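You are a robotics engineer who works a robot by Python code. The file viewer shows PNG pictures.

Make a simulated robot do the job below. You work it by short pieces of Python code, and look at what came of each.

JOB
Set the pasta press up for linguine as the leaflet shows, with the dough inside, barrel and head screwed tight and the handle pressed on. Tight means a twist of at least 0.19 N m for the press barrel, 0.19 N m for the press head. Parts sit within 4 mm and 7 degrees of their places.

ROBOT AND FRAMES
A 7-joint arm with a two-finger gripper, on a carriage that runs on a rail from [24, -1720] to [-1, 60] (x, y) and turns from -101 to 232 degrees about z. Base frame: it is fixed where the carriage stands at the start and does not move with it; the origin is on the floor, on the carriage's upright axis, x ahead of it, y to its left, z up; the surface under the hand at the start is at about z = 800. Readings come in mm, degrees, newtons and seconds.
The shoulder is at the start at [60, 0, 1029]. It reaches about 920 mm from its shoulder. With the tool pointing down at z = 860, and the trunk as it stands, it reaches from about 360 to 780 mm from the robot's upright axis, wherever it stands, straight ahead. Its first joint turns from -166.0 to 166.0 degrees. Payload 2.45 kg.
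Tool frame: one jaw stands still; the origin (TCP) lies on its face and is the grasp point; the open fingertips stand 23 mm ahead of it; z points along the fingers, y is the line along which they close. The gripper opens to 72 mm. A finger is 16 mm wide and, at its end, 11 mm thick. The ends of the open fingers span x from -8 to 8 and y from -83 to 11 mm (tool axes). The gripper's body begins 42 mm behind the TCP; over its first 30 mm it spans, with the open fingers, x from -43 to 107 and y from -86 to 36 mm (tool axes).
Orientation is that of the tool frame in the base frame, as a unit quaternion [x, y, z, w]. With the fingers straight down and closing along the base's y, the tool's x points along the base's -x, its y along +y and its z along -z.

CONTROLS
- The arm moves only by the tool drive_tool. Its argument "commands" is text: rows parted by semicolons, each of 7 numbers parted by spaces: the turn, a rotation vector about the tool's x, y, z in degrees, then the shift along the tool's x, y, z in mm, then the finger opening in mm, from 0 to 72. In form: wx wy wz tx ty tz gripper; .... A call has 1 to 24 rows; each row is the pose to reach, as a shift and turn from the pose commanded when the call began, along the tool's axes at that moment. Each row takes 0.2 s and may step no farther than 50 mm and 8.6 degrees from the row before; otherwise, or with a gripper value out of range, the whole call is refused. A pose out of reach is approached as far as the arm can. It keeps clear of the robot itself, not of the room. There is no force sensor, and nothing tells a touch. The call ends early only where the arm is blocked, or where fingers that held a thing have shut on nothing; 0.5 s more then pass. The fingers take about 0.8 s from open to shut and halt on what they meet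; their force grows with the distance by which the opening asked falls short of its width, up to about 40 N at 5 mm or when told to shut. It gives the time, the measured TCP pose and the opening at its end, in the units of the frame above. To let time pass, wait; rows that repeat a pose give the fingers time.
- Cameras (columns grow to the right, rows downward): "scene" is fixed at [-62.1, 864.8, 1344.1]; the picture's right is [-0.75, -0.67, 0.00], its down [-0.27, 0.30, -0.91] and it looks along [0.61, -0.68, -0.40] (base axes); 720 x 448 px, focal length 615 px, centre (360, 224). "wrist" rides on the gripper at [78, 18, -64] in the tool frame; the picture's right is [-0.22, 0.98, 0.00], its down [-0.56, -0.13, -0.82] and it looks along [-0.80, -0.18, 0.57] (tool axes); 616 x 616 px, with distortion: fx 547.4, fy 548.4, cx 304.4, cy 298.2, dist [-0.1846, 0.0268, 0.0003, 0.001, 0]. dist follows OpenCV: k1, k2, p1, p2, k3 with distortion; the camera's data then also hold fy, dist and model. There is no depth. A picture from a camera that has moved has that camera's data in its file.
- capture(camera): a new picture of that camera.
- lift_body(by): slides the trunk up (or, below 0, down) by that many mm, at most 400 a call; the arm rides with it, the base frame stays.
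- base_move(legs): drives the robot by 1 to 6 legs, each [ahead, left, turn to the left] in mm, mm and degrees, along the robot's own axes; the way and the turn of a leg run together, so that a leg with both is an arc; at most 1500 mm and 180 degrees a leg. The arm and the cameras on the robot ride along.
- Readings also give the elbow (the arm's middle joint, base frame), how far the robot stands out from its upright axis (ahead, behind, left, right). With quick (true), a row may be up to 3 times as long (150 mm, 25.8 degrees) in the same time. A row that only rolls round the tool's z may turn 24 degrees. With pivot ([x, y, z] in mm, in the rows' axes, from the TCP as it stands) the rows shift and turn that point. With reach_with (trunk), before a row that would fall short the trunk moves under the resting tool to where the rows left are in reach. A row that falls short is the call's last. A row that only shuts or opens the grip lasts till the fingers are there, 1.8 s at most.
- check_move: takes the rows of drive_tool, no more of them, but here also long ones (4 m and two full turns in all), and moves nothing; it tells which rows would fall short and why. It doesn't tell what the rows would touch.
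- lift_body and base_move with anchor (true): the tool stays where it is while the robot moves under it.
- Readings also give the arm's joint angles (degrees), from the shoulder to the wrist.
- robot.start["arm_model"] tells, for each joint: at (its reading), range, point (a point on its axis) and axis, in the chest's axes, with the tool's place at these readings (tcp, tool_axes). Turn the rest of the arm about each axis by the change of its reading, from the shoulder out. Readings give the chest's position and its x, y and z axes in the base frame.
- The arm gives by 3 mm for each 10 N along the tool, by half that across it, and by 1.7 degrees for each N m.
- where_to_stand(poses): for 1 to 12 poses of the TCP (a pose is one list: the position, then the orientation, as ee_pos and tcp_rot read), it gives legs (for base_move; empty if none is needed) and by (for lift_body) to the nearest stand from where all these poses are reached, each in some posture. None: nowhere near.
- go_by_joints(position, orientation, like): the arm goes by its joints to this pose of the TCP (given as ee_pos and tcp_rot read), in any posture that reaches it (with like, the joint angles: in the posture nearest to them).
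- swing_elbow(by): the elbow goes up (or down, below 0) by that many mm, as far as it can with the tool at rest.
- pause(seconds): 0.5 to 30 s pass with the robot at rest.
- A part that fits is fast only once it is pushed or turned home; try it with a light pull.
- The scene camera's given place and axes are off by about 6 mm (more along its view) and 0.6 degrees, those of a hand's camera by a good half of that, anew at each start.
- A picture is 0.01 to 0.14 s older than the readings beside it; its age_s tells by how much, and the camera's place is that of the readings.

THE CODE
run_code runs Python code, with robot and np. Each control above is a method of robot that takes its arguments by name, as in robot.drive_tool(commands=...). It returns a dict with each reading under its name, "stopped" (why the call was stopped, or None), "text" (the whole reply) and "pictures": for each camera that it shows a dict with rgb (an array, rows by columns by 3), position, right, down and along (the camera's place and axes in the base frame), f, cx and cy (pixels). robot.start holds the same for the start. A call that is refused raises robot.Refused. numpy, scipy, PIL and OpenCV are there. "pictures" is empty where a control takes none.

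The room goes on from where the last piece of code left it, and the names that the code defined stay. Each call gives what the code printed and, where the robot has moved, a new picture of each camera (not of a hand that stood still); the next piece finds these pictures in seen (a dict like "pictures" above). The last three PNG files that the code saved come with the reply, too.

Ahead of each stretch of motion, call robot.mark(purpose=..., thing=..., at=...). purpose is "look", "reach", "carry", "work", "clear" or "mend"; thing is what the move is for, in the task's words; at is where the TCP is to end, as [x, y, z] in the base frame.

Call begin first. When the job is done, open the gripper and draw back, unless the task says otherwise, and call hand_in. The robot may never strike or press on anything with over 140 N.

Request:
begin()

```text
The code runs in /workdir/runs/start0.
time: 0.0
ee_pos: [442.6, -148.9, 1101.6]
tcp_rot: [0.0, 1.0, -0.001, -0.001]
grip_width: 71.9
joint angles: [30.0, 10.9, 10.1, 110.5, -21.2, 69.0, -37.9]
elbow: [161.7, -53.1, 1422.4]
trunk travel left (down, up): [-512.0, 78.0]
robot x, y, heading: [0.5, 0.0, -0.2]
stands out: [506.0, 228.0, 272.0, 1932.0]
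chest position: [0.1, 0.2, 1028.5]
chest axes: [[1.0, 0.0, 0.0], [0.0, 1.0, 0.0], [0.0, 0.0, 1.0]]
at 0 s; pictures: scene, wrist
```

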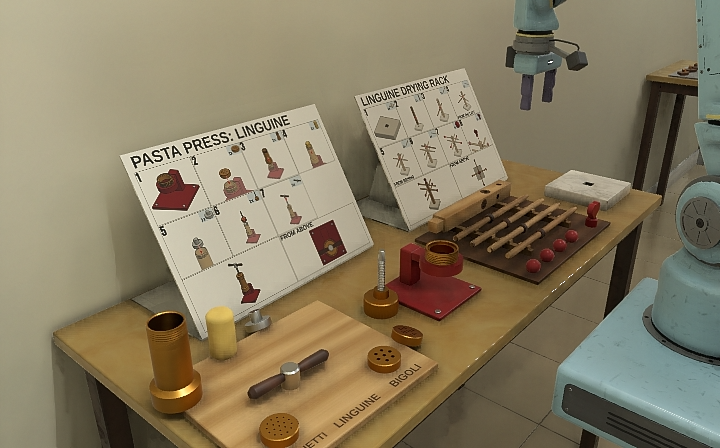

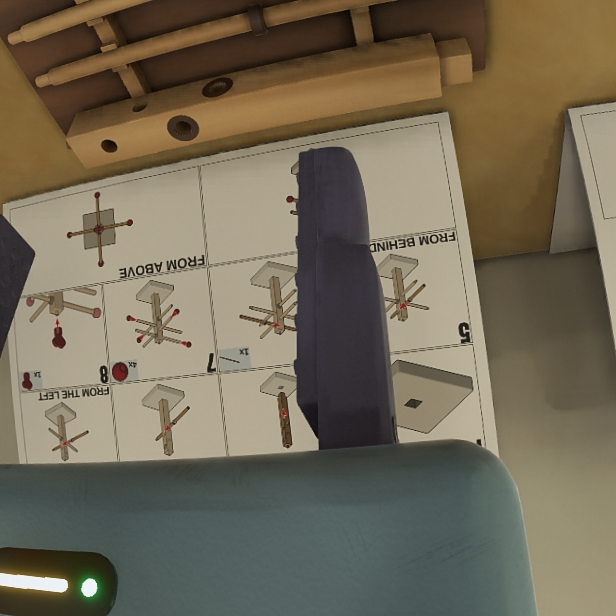

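```python
from PIL import Image
import cv2, json
s=robot.start
print({k:v for k,v in s.items() if k not in('pictures',)})
for c,p in s['pictures'].items():
    print(c,{k:v for k,v in p.items() if k!='rgb'})
im=s['pictures']['scene']['rgb']
def crop(im,x0,y0,x1,y1,k,name):
    Image.fromarray(im[y0:y1,x0:x1]).resize((int((x1-x0)*k),int((y1-y0)*k)),Image.LANCZOS).save(name)
crop(im,110,95,380,345,5,'a.png')
crop(im,130,220,500,448,4,'b.png')
```

```text
{'stopped': None, 'text': 'time: 0.0\nee_pos: [442.6, -148.9, 1101.6]\ntcp_rot: [0.0, 1.0, -0.001, -0.001]\ngrip_width: 71.9\njoint angles: [30.0, 10.9, 10.1, 110.5, -21.2, 69.0, -37.9]\nelbow: [161.7, -53.1, 1422.4]\ntrunk travel left (down, up): [-512.0, 78.0]\nrobot x, y, heading: [0.5, 0.0, -0.2]\nstands out: [506.0, 228.0, 272.0, 1932.0]\nchest position: [0.1, 0.2, 1028.5]\nchest axes: [[1.0, 0.0, 0.0], [0.0, 1.0, 0.0], [0.0, 0.0, 1.0]]', 'time': 0.0, 'ee_pos': [442.6, -148.9, 1101.6], 'tcp_rot': [0.0, 1.0, -0.001, -0.001], 'grip_width': 71.9, 'joint angles': [30.0, 10.9, 10.1, 110.5, -21.2, 69.0, -37.9], 'elbow': [161.7, -53.1, 1422.4], 'trunk travel left (down, up)': [-512.0, 78.0], 'robot x, y, heading': [0.5, 0.0, -0.2], 'stands out': [506.0, 228.0, 272.0, 1932.0], 'chest position': [0.1, 0.2, 1028.5], 'chest axes': [[1.0, 0.0, 0.0], [0.0, 1.0, 0.0], [0.0, 0.0, 1.0]], 'arm_model': {'at': [30.01, 10.93, 10.14, 110.48, -21.21, 69.04, -37.86], 'range': [[-164.0, 164.0], [-84.0, 118.0], [-147.0, 147.0], [2.0, 147.0], [-164.0, 164.0], [-164.0, 164.0], [-172.0, 172.0]], 'point': [[60.0, 0.0, -168.4], [60.0, 0.0, 0.0], [80.0, -11.5, 119.6], [162.0, -51.1, 391.4], [264.2, -87.7, 370.3], [442.6, -148.7, 256.1], [442.6, -148.7, 186.1]], 'axis': [[0.0, 0.0, -1.0], [0.5001, 0.866, 0.0], [0.1641, -0.0948, 0.9819], [0.3426, 0.9389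, 0.0334], [0.8091, -0.2769, -0.5183], [0.5317, 0.6836, -0.5], [0.0002, 0.0001, -1.0]], 'slides': [False, False, False, False, False, False, False], 'tcp': [442.6, -148.7, 74.5], 'tool_axes': [[-1.0, 0.0004, -0.0002], [0.0004, 1.0, 0.0001], [0.0002, 0.0001, -1.0]]}}
scene {'position': array([ -62.1,  864.8, 1344.1]), 'right': array([-0.7468, -0.665 ,  0.    ]), 'down': array([-0.2687,  0.3018, -0.9147]), 'along': array([ 0.6083, -0.6831, -0.4041]), 'f': 615.4, 'cx': 360.0, 'cy': 224.0, 'age_s': 0.051}
wrist {'position': array([ 363.6, -130.6, 1165.8]), 'right': array([0.2171, 0.9762, 0.0016]), 'down': array([ 0.5604, -0.126 ,  0.8187]), 'along': array([ 0.7993, -0.1768, -0.5743]), 'f': 547.4, 'cx': 304.4, 'cy': 298.2, 'fy': 548.4, 'dist': array([-0.1846,  0.0268,  0.0003,  0.001 ,  0.    ]), 'model': 'radial', 'age_s': 0.02}
at 0 s; pictures: a.png, b.png
```

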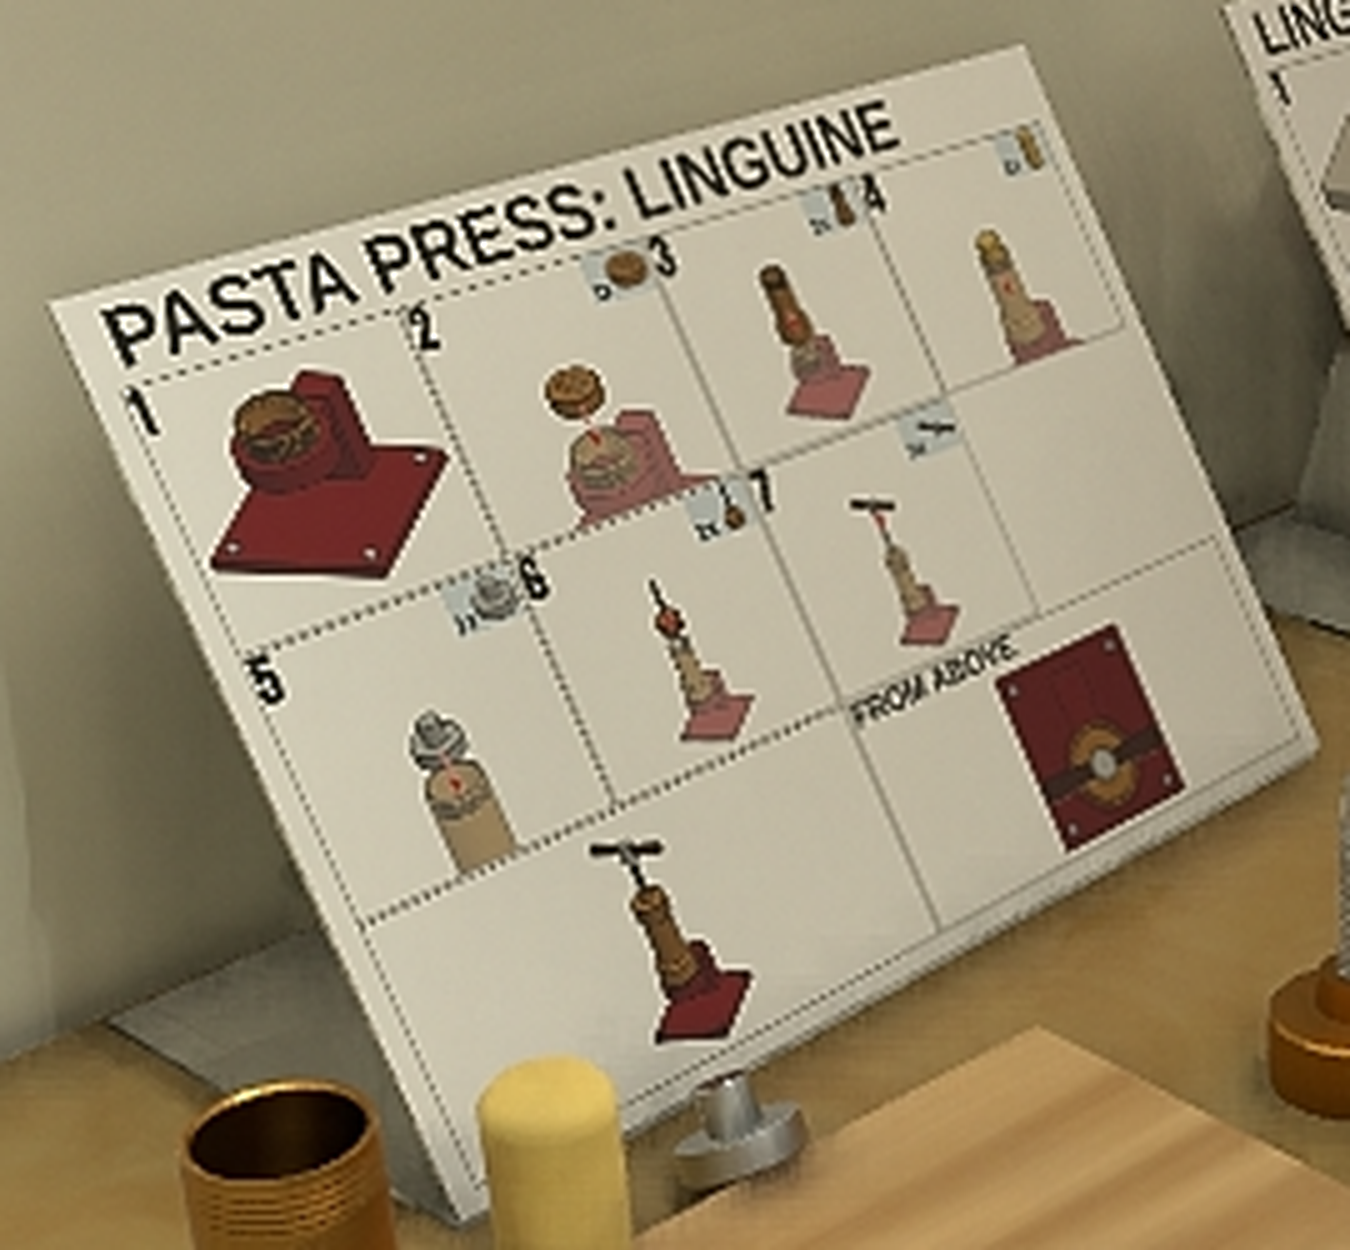

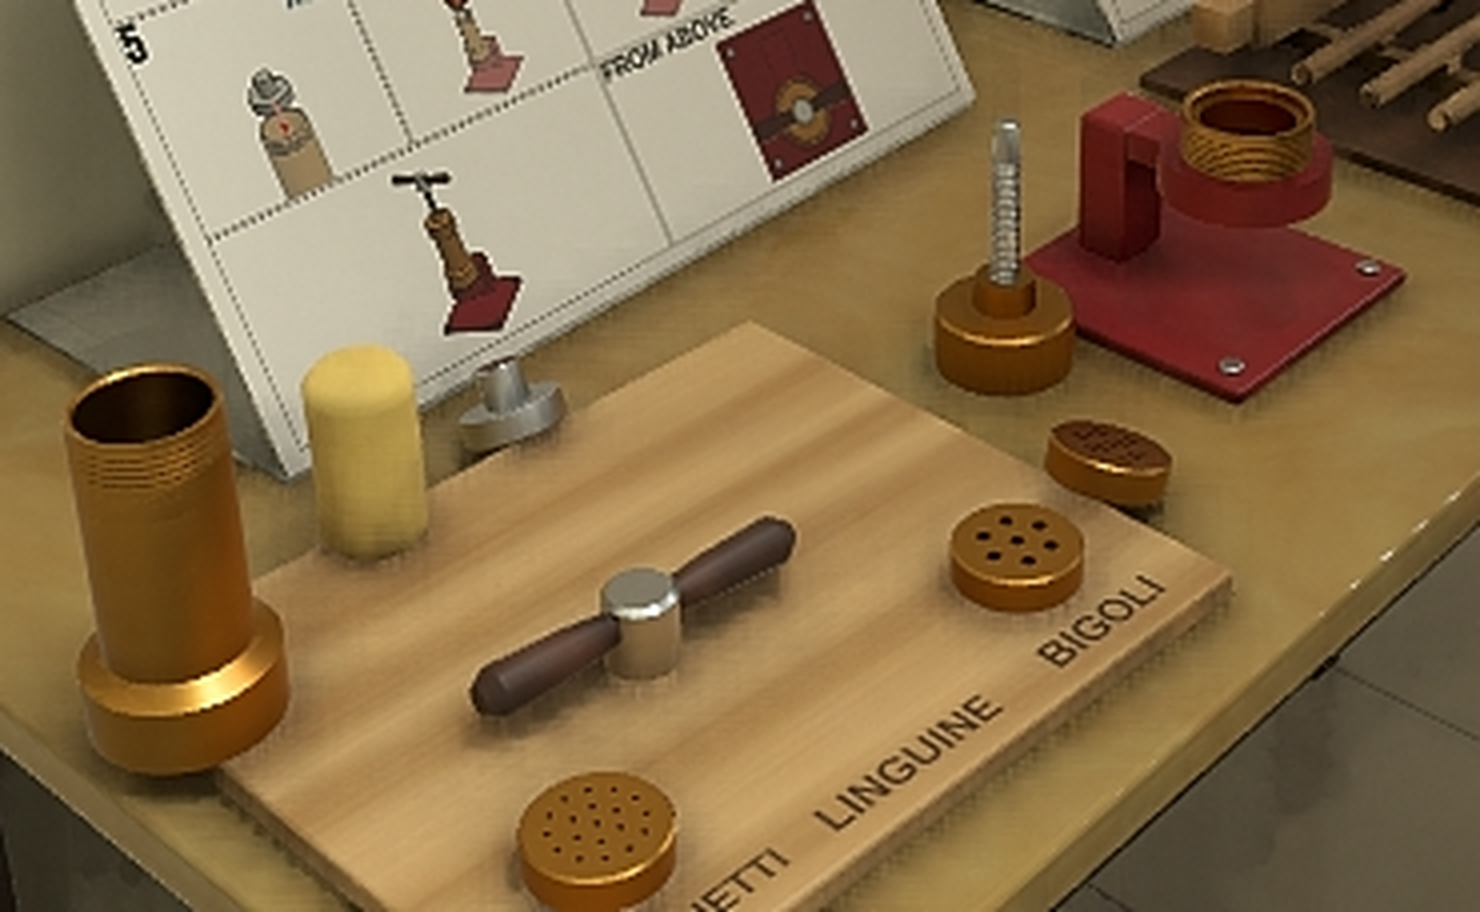

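```python
from scipy.spatial.transform import Rotation as Rot
np.set_printoptions(precision=2,suppress=True)
def ray(p,u,v):
    if 'dist' in p:
        K=np.array([[p['f'],0,p['cx']],[0,p['fy'],p['cy']],[0,0,1]])
        x,y=cv2.undistortPointsIter(np.array([[[u,v]]],float),K,np.array(p['dist']),None,None,(3,100,1e-9))[0,0]
    else:
        x=(u-p['cx'])/p['f'];y=(v-p['cy'])/p['f']
    d=x*np.array(p['right'])+y*np.array(p['down'])+np.array(p['along'])
    return np.array(p['position'],float),d/np.linalg.norm(d)
def atz(p,u,v,z):
    o,d=ray(p,u,v);return o+d*(z-o[2])/d[2]
def proj(p,X):
    X=np.atleast_2d(X)-np.array(p['position'])
    x=X@np.array(p['right']);y=X@np.array(p['down']);z=X@np.array(p['along'])
    x=x/z;y=y/z
    if 'dist' in p:
        k1,k2,p1,p2,k3=p['dist'];r2=x*x+y*y;g=1+k1*r2+k2*r2*r2+k3*r2**3
        x,y=x*g+2*p1*x*y+p2*(r2+2*x*x),y*g+p1*(r2+2*y*y)+2*p2*x*y
        return np.stack([p['f']*x+p['cx'],p['fy']*y+p['cy']],-1)
    return np.stack([p['f']*x+p['cx'],p['f']*y+p['cy']],-1)
S0=s['pictures']['scene'];W0=s['pictures']['wrist']
def b(u,v): return (130+u/4-0.5+0.125,220+v/4-0.5+0.125)
for n,(u,v,z) in dict(board_far=(750,322,812),board_r=(1230,575,812),board_r_bot=(1228,612,800),board_l=(215,765,812),stand_c1=(1238,400,803),stand_c2=(1406,277,803),
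   ring=(1248,105,880),head=(1004,355,800),die=(1110,447,820),bigoli=(1017,540,826),spag=(598,822,826),handle=(642,655,812),dough=(372,525,812),piston=(513,415,815),barrel=(190,715,805),
   leafL=(290,478,800),leafR=(973,98,800)).items():
    print(n,atz(S0,*b(u,v),z))
for u,v in [(53,335),(662,196),(465,382),(390,440),(180,446)]:
    print(u,v,atz(S0,u,v,800))
crop(im,350,225,490,385,8,'a.png')
crop(im,135,290,290,425,8,'b.png')
crop(im,235,335,345,448,9,'c.png')
```

```text
board_far [583.   248.15 812.  ]
board_r [332.98 257.11 812.  ]
board_r_bot [330.01 261.5  800.  ]
board_l [516.18 552.19 812.  ]
stand_c1 [404.01 149.87 803.  ]
stand_c2 [405.98  19.22 803.  ]
ring [469.05  56.34 880.  ]
head [499.39 182.5  800.  ]
die [406.71 231.3  820.  ]
bigoli [390.22 306.36 826.  ]
spag [393.79 498.49 826.  ]
handle [455.49 425.3  812.  ]
dough [583.96 440.66 812.  ]
piston [598.4  362.35 815.  ]
barrel [550.8  539.71 805.  ]
leafL [646.97 433.43 800.  ]
leafR [669.89   3.36 800.  ]
53 335 [829.35 580.92 800.  ]
662 196 [ 319.23 -671.02  800.  ]
465 382 [288.65 252.46 800.  ]
390 440 [296.24 407.41 800.  ]
180 446 [478.84 583.35 800.  ]
at 0 s; pictures: a.png, b.png, c.png
```

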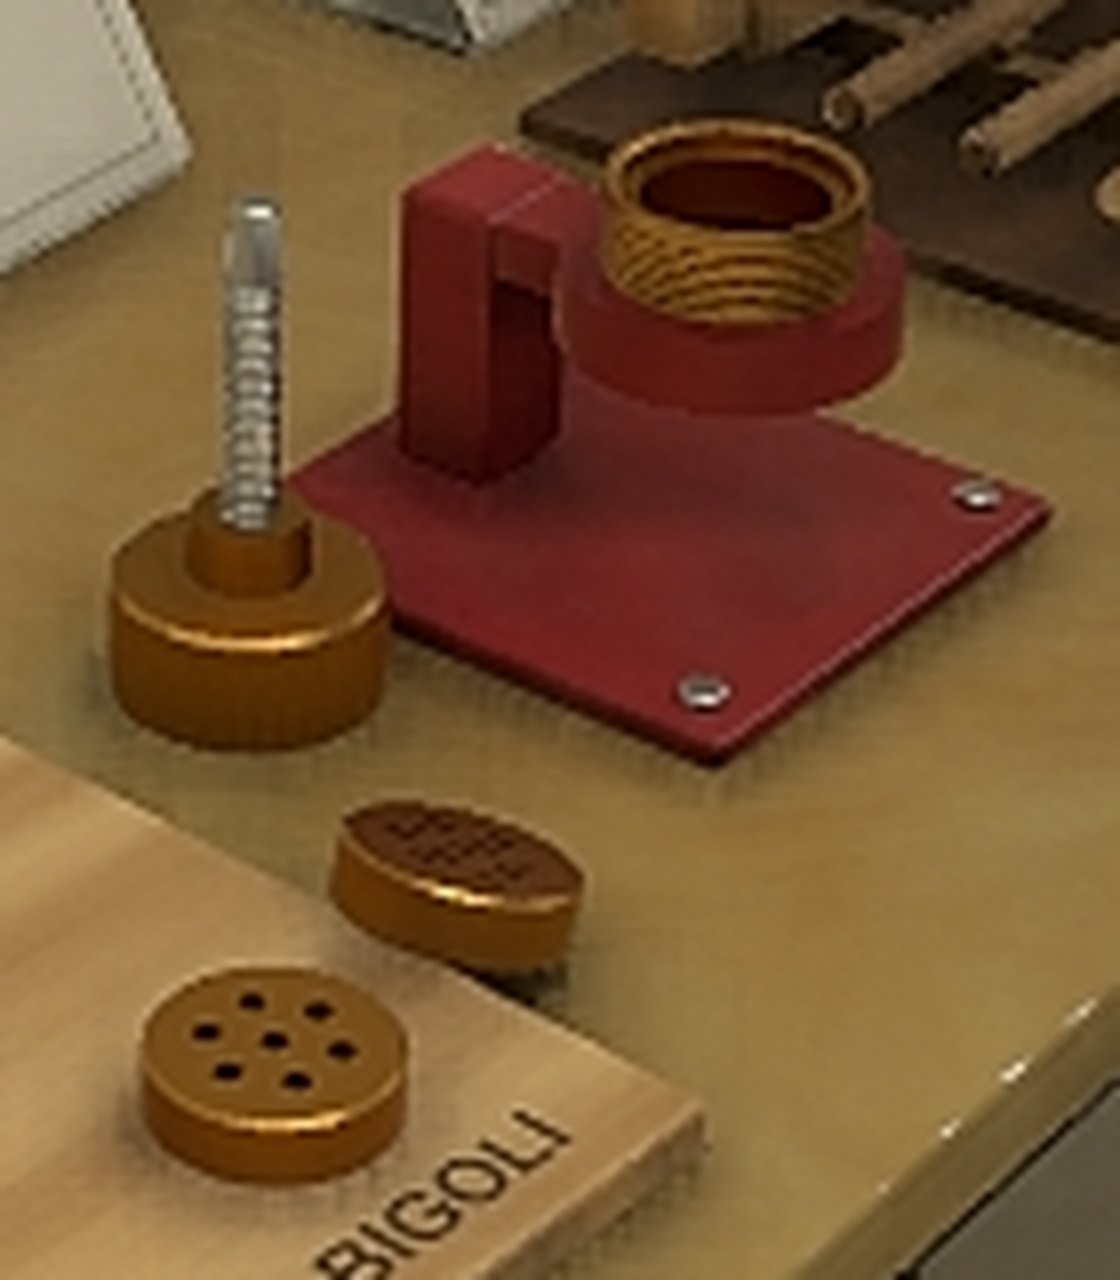

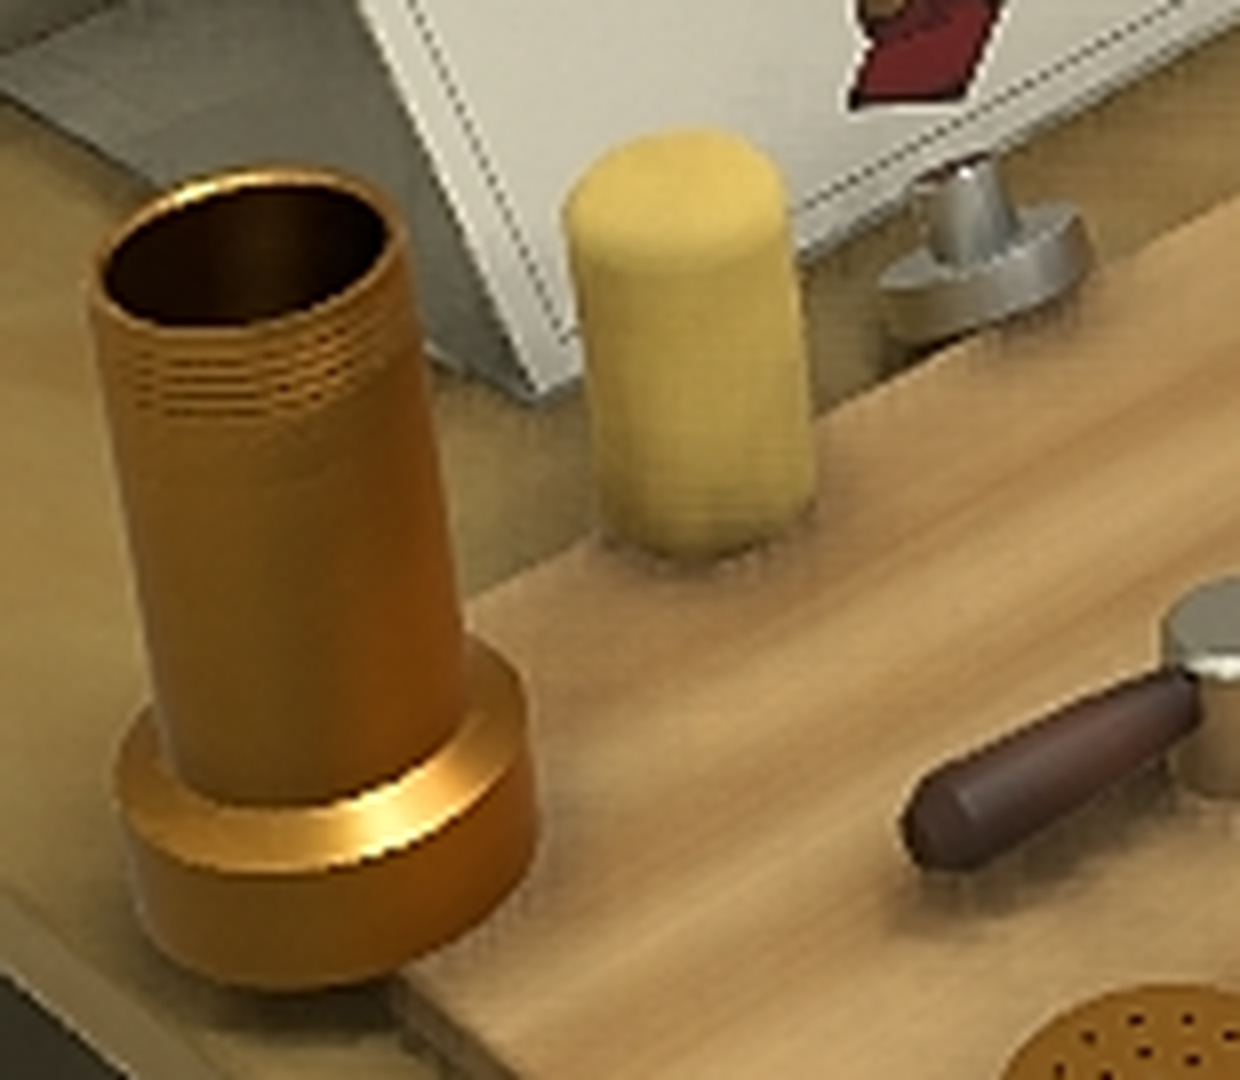

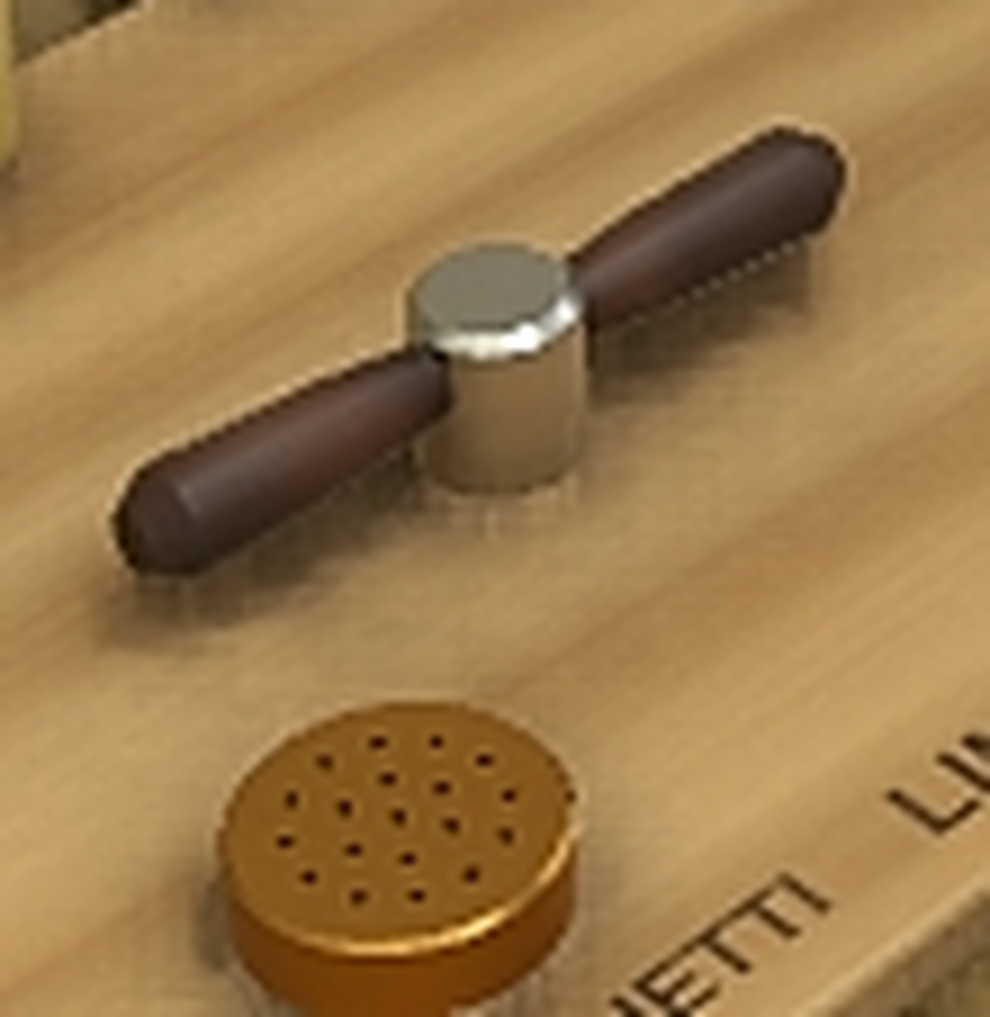

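```python
from scipy.optimize import least_squares
from scipy.spatial.transform import Slerp
R0=Rot.from_quat([0,1,0,0])
def Ryaw(a): return Rot.from_euler('z',a,degrees=True)*R0
for name,P in dict(die=[407,254,845],barrel=[545,560,905],dough=[584,460,880],piston=[598,370,850],ring=[469,80,900],top=[469,70,1140]).items():
    for yaw in (0,45):
        r=robot.where_to_stand(poses=[P+list(Ryaw(yaw).as_quat())])
        print(name,yaw,r['text'] if r else r)
am=s['arm_model']
def fk(q):
    R=np.eye(3);t=np.zeros(3)
    for i in range(7):
        a=np.array(am['axis'][i]);a/=np.linalg.norm(a);p=np.array(am['point'][i])
        Ri=Rot.from_rotvec(a*np.radians(q[i]-am['at'][i])).as_matrix()
        t=t+R@(p-Ri@p);R=R@Ri
    return R@np.array(am['tcp'])+t, R@np.array(am['tool_axes']).T
print(fk(s['joint angles']))
r=robot.capture(camera='wrist');print(r['text']);print({k:v for k,v in r['pictures']['wrist'].items() if k!='rgb'})
r=robot.capture(camera='wrist');print(r['text']);print({k:v for k,v in r['pictures']['wrist'].items() if k!='rgb'})
crop(im,480,0,620,130,7,'a.png')
```

```text
die 0 legs: []
by: 0.0
die 45 legs: []
by: 0.0
barrel 0 legs: [[-0.8, 57.3, 0.0], [0.0, 0.0, 15.0]]
by: 0.0
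barrel 45 legs: [[-0.8, 57.3, 0.0], [0.0, 0.0, 15.0]]
by: 0.0
dough 0 legs: [[-0.8, 57.3, 0.0]]
by: 0.0
dough 45 legs: [[-0.8, 57.3, 0.0]]
by: 0.0
piston 0 legs: [[-0.8, 57.3, 0.0]]
by: 0.0
piston 45 legs: [[-0.8, 57.3, 0.0]]
by: 0.0
ring 0 legs: []
by: 0.0
ring 45 legs: []
by: 0.0
top 0 legs: []
by: 0.0
top 45 legs: []
by: 0.0
(array([ 442.49, -148.87,   74.6 ]), array([[-1., -0.,  0.],
       [-0.,  1., -0.],
       [-0., -0., -1.]]))
taken
{'position': array([ 363.6, -130.6, 1165.8]), 'right': array([0.22, 0.98, 0.  ]), 'down': array([ 0.56, -0.13,  0.82]), 'along': array([ 0.8 , -0.18, -0.57]), 'f': 547.4, 'cx': 304.4, 'cy': 298.2, 'fy': 548.4, 'dist': array([-0.18,  0.03,  0.  ,  0.  ,  0.  ]), 'model': 'radial', 'age_s': 0.02}
taken
{'position': array([ 363.6, -130.6, 1165.8]), 'right': array([0.22, 0.98, 0.  ]), 'down': array([ 0.56, -0.13,  0.82]), 'along': array([ 0.8 , -0.18, -0.57]), 'f': 547.4, 'cx': 304.4, 'cy': 298.2, 'fy': 548.4, 'dist': array([-0.18,  0.03,  0.  ,  0.  ,  0.  ]), 'model': 'radial', 'age_s': 0.02}
at 0 s; pictures: scene, wrist, a.png
```

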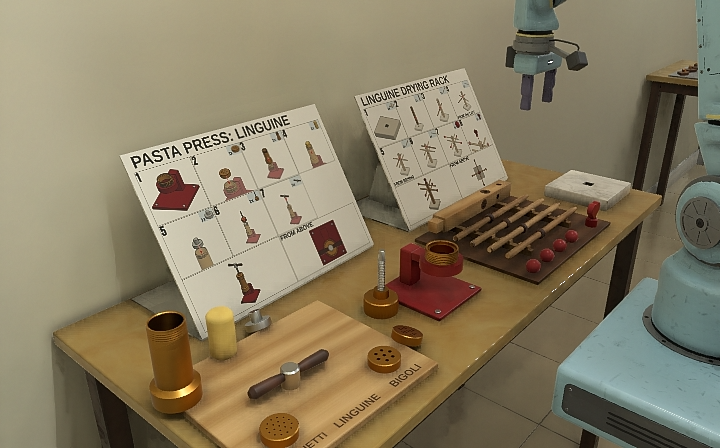

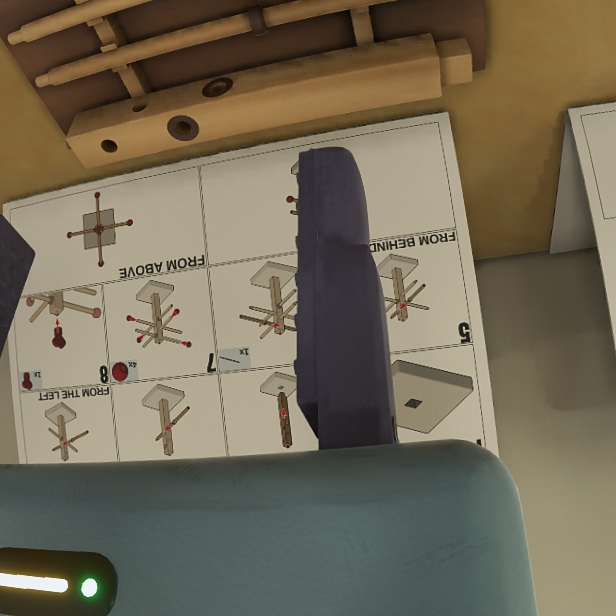

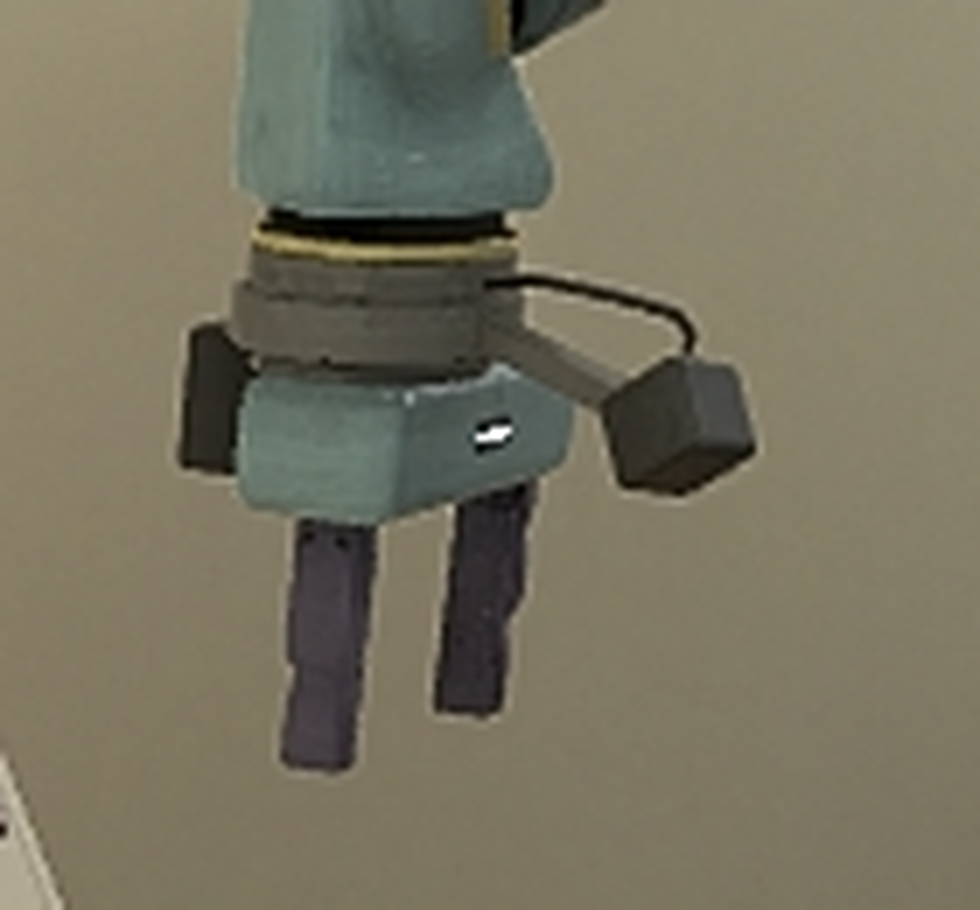

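```python
LOG=[]   # wrist views with readings
state={}
def upd(r):
    state['r']=r; state['p']=np.array(r['ee_pos'],float); state['R']=Rot.from_quat(r['tcp_rot'])
def yawof(R): 
    m=(R*R0.inv()).as_matrix(); return np.degrees(np.arctan2(m[1,0]-m[0,1],m[0,0]+m[1,1]))
def show(r):
    print('t',r['time'],'pos',r['ee_pos'],'yaw %.2f'%yawof(Rot.from_quat(r['tcp_rot'])),'grip',r['grip_width'],'stopped',r['stopped'],'q',r['joint angles'])
    if 'cp' in state: print('   err vs cmd',state['p']-state['cp'],np.degrees((state['R']*state['cR'].inv()).as_rotvec()),'chest',r['chest position'])
def snap(name):
    w=robot.capture(camera='wrist')['pictures']['wrist']; sc=robot.capture(camera='scene')['pictures']['scene']
    V[name]=dict(w=w,s=sc,p=state['p'].copy(),R=state['R'],cp=state['cp'].copy(),cR=state['cR'],q=state['r']['joint angles'],g=state['r']['grip_width'])
    return V[name]
V={}
def rows_for(poses):
    out=[]
    for p,R,g in poses:
        t=state['cR'].inv().apply(np.array(p)-state['cp']); w=np.degrees((state['cR'].inv()*R).as_rotvec())
        out.append(' '.join('%.3f'%x for x in [*w,*t,g]))
    return '; '.join(out)
def run(poses,quiet=False):
    for i in range(0,len(poses),24):
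        ch=poses[i:i+24]
        r=robot.drive_tool(commands=rows_for(ch)); upd(r)
        state['cp']=np.array(ch[-1][0],float);state['cR']=ch[-1][1];state['g']=ch[-1][2]
        if not quiet: show(r)
        if r['stopped']: print(r['text']); break
    return r
def path(wps,step=36,rstep=7.0,blend=25,g0=None):
    # smooth eased path through waypoints (p,R,g)
    W=[(state['cp'],state['cR'],state['g'] if g0 is None else g0)]+[(np.array(p,float),R,g) for p,R,g in wps]
    L=[0]
    for a,c in zip(W[:-1],W[1:]):
        L.append(L[-1]+max(np.linalg.norm(c[0]-a[0])/step,np.degrees((a[1].inv()*c[1]).magnitude())/rstep,1e-3))
    L=np.array(L);T=L[-1]
    P=np.array([w[0] for w in W]);G=np.array([w[2] for w in W]);sl=Slerp(L,Rot.concatenate([w[1] for w in W]))
    n=int(np.ceil(T+1.0))
    v=np.ones(n)
    if n>=3: v[0]=0.55;v[-1]=0.45
    ts=np.cumsum(v)/v.sum()*T
    def pos(t):
        for k in range(1,len(W)-1):
            l1=np.linalg.norm(P[k]-P[k-1]);l2=np.linalg.norm(P[k+1]-P[k])
            if min(l1,l2)<1e-6: continue
            f1=min(blend/l1,0.5);f2=min(blend/l2,0.5)
            ta=L[k]-f1*(L[k]-L[k-1]);tb=L[k]+f2*(L[k+1]-L[k])
            if ta<t<tb:
                u=(t-ta)/(tb-ta);A=P[k]+f1*(P[k-1]-P[k]);B=P[k]+f2*(P[k+1]-P[k])
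                return (1-u)**2*A+2*u*(1-u)*P[k]+u*u*B
        return np.array([np.interp(t,L,P[:,j]) for j in range(3)])
    return [(pos(t),sl(min(t,T)),float(np.interp(t,L,G))) for t in ts]
def go(wps,**k): return run(path(wps,**k))
upd(s); state['cp']=state['p'].copy(); state['cR']=R0; state['g']=72
snap('start')
robot.mark(purpose='reach',thing='linguine die',at=[407,250,845])
r=robot.base_move(legs=[[-0.8,57.3,0]]); upd(r); print(r['text'])
state['cp']=state['p'].copy()
snap('s1')
```

```text
time: 1.3
ee_pos: [441.8, -90.9, 1103.3]
tcp_rot: [0.0, 1.0, -0.001, -0.001]
grip_width: 71.9
joint angles: [30.0, 10.9, 10.1, 110.5, -21.2, 69.0, -37.8]
elbow: [161.9, 3.8, 1417.3]
trunk travel left (down, up): [-512.0, 78.0]
robot x, y, heading: [-2.6, 58.2, -0.2]
stands out: [506.0, 228.0, 262.0, 1989.0]
chest position: [-1.2, 56.6, 1027.9]
chest axes: [[1.0, 0.0, 0.0], [0.0, 1.0, 0.0002], [0.0, -0.0002, 1.0]]
at 1 s; pictures: scene, wrist
```

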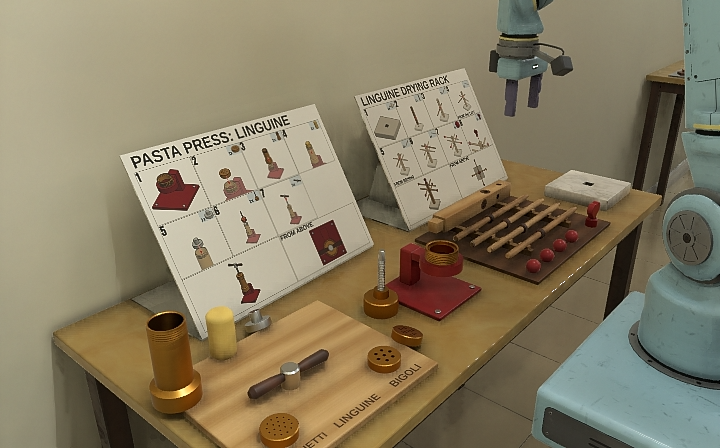

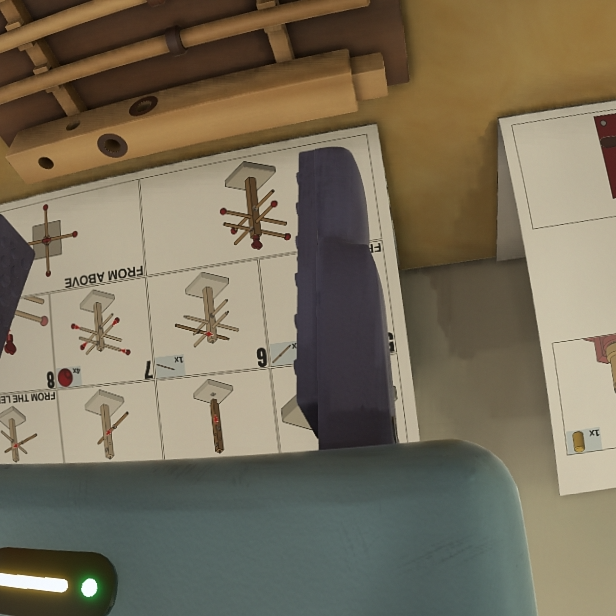

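```python
state['cp']=np.array([441.8,-91.3,1102.8])
go([([407,255,1080],R0,64)],step=42)
v=snap('s2')
Image.fromarray(v['w']['rgb'][::-1,::-1][140:616]).resize((616*5//2,476*5//2),Image.LANCZOS).save('a.png')
```

```text
t 3.7 pos [407.1, 254.9, 1080.1] yaw -0.11 grip 64.5 stopped None q [-5.9, 12.3, 27.3, 114.4, -24.1, 64.4, 19.2]
   err vs cmd [ 0.1 -0.1  0.1] [ 0.    0.34 -0.11] chest [-1.2, 56.9, 1027.9]
at 4 s; pictures: scene, wrist, a.png
```

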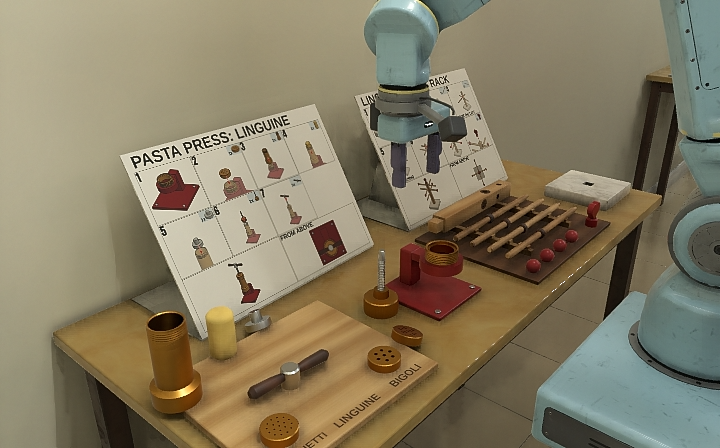

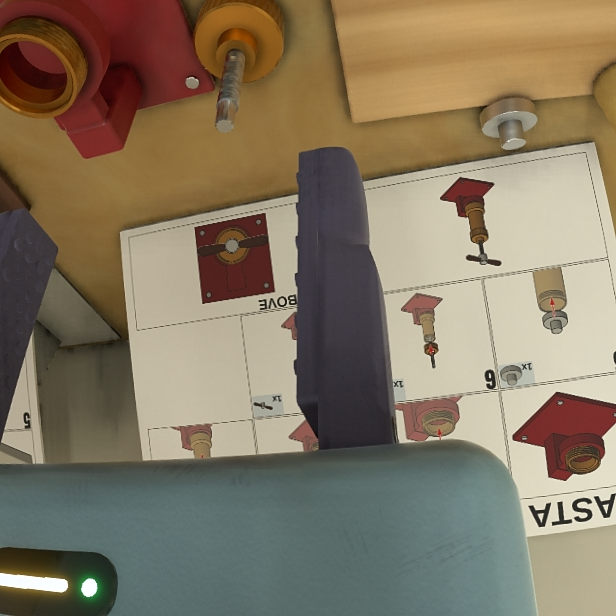

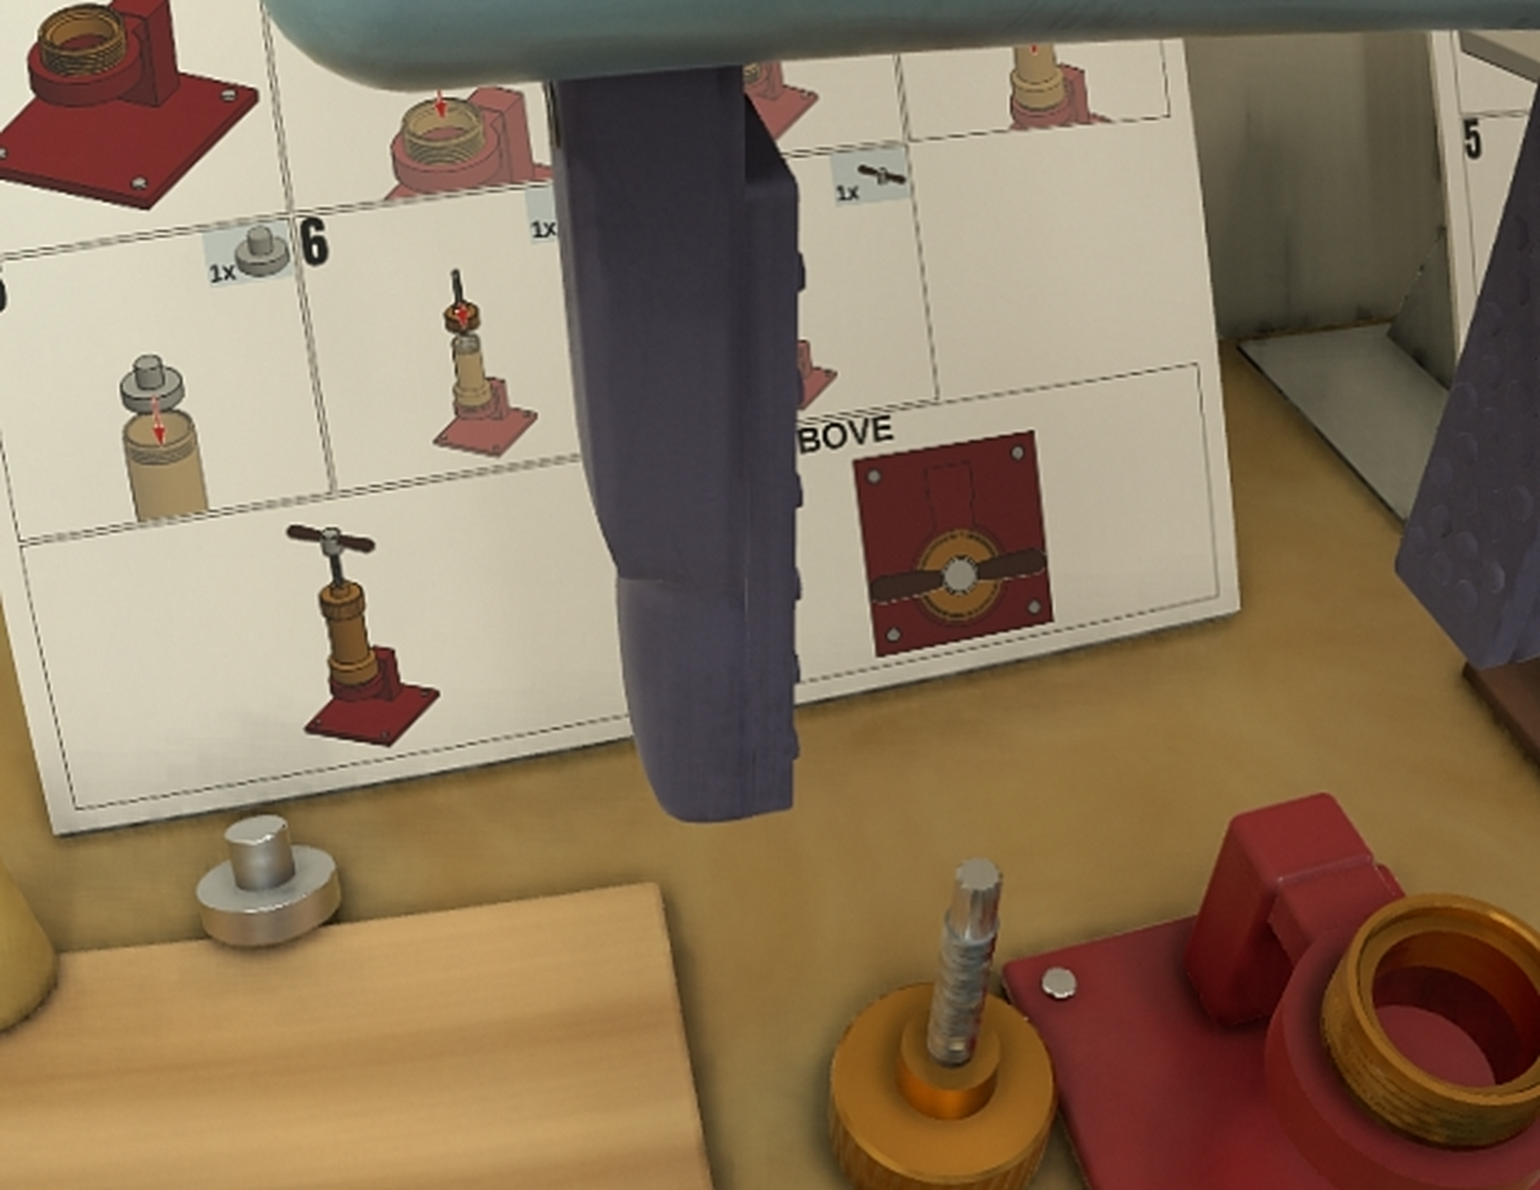

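```python
for n,v in V.items():
    p,R=fk(v['q']); print(n,p,v['cp'],np.degrees((Rot.from_matrix(R)*v['cR'].inv()).as_rotvec()))
    w=v['w'];Ri=v['R'].inv()
    with np.printoptions(precision=4): print('   cam',Ri.apply(w['position']-v['p']),Ri.apply(w['right']),Ri.apply(w['down']),Ri.apply(w['along']))
def zoom(im,x0,y0,x1,y1,k,name,curves=(),pts=(),grid=20):
    x0,y0,x1,y1=map(int,(max(x0,0),max(y0,0),min(x1,im.shape[1]),min(y1,im.shape[0])))
    a=np.array(Image.fromarray(im[y0:y1,x0:x1]).resize((int((x1-x0)*k),int((y1-y0)*k)),Image.BICUBIC))
    T=lambda q:((np.array(q,float)-[x0,y0]+0.5)*k-0.5)
    if grid:
        for x in range((x0//grid+1)*grid,x1,grid):
            X=int(round(T([x,0])[0]));cv2.line(a,(X,0),(X,8),(255,255,255),1);cv2.putText(a,str(x),(X-12,22),0,0.42,(255,255,255),1)
            for y in range((y0//grid+1)*grid,y1,grid):
                Y=int(round(T([0,y])[1]));cv2.drawMarker(a,(X,Y),(0,255,255),cv2.MARKER_CROSS,4,1)
        for y in range((y0//grid+1)*grid,y1,grid):
            Y=int(round(T([0,y])[1]));cv2.line(a,(0,Y),(8,Y),(255,255,255),1);cv2.putText(a,str(y),(10,Y+4),0,0.42,(255,255,255),1)
    cols=[(0,255,0),(0,200,255),(255,0,255),(255,255,255),(0,0,255),(255,0,0)]
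    for i,c in enumerate(curves):
        for q in T(c):
            if np.all(np.abs(q)<1e4): cv2.circle(a,(int(round(q[0]*16)),int(round(q[1]*16))),14,cols[i%6],-1,cv2.LINE_AA,4)
    for q in pts:
        q=T(q);cv2.drawMarker(a,(int(round(q[0])),int(round(q[1]))),(255,0,0),cv2.MARKER_TILTED_CROSS,5,1)
    Image.fromarray(a).save(name)
w=V['s2']['w']['rgb']
zoom(w,0,0,300,170,5,'a.png')
zoom(w,320,40,616,200,5,'b.png')
zoom(im,300,230,500,330,7.5,'c.png',grid=10)
```

```text
start [ 442.49 -148.87   74.6 ] [ 442.6 -148.9 1101.6] [-0.02 -0.04  0.  ]
   cam [ 79.1283  18.1717 -64.0783] [-0.2171  0.9762 -0.004 ] [-0.5588 -0.1276 -0.8196] [-0.8004 -0.1757  0.5731]
s1 [ 442.49 -148.87   74.6 ] [ 441.8  -90.9 1103.3] [-0.02 -0.05 -0.1 ]
   cam [ 79.3259  16.9741 -62.8755] [-0.2179  0.9759 -0.0011] [-0.5587 -0.1257 -0.8199] [-0.8002 -0.1782  0.5726]
s2 [409.47 197.54  52.11] [ 407.  255. 1080.] [ 0.09  0.22 -0.2 ]
   cam [ 78.613   17.8432 -62.6296] [-0.2181  0.9759 -0.0006] [-0.5593 -0.1256 -0.8194] [-0.7997 -0.1784  0.5733]
at 4 s; pictures: a.png, b.png, c.png
```

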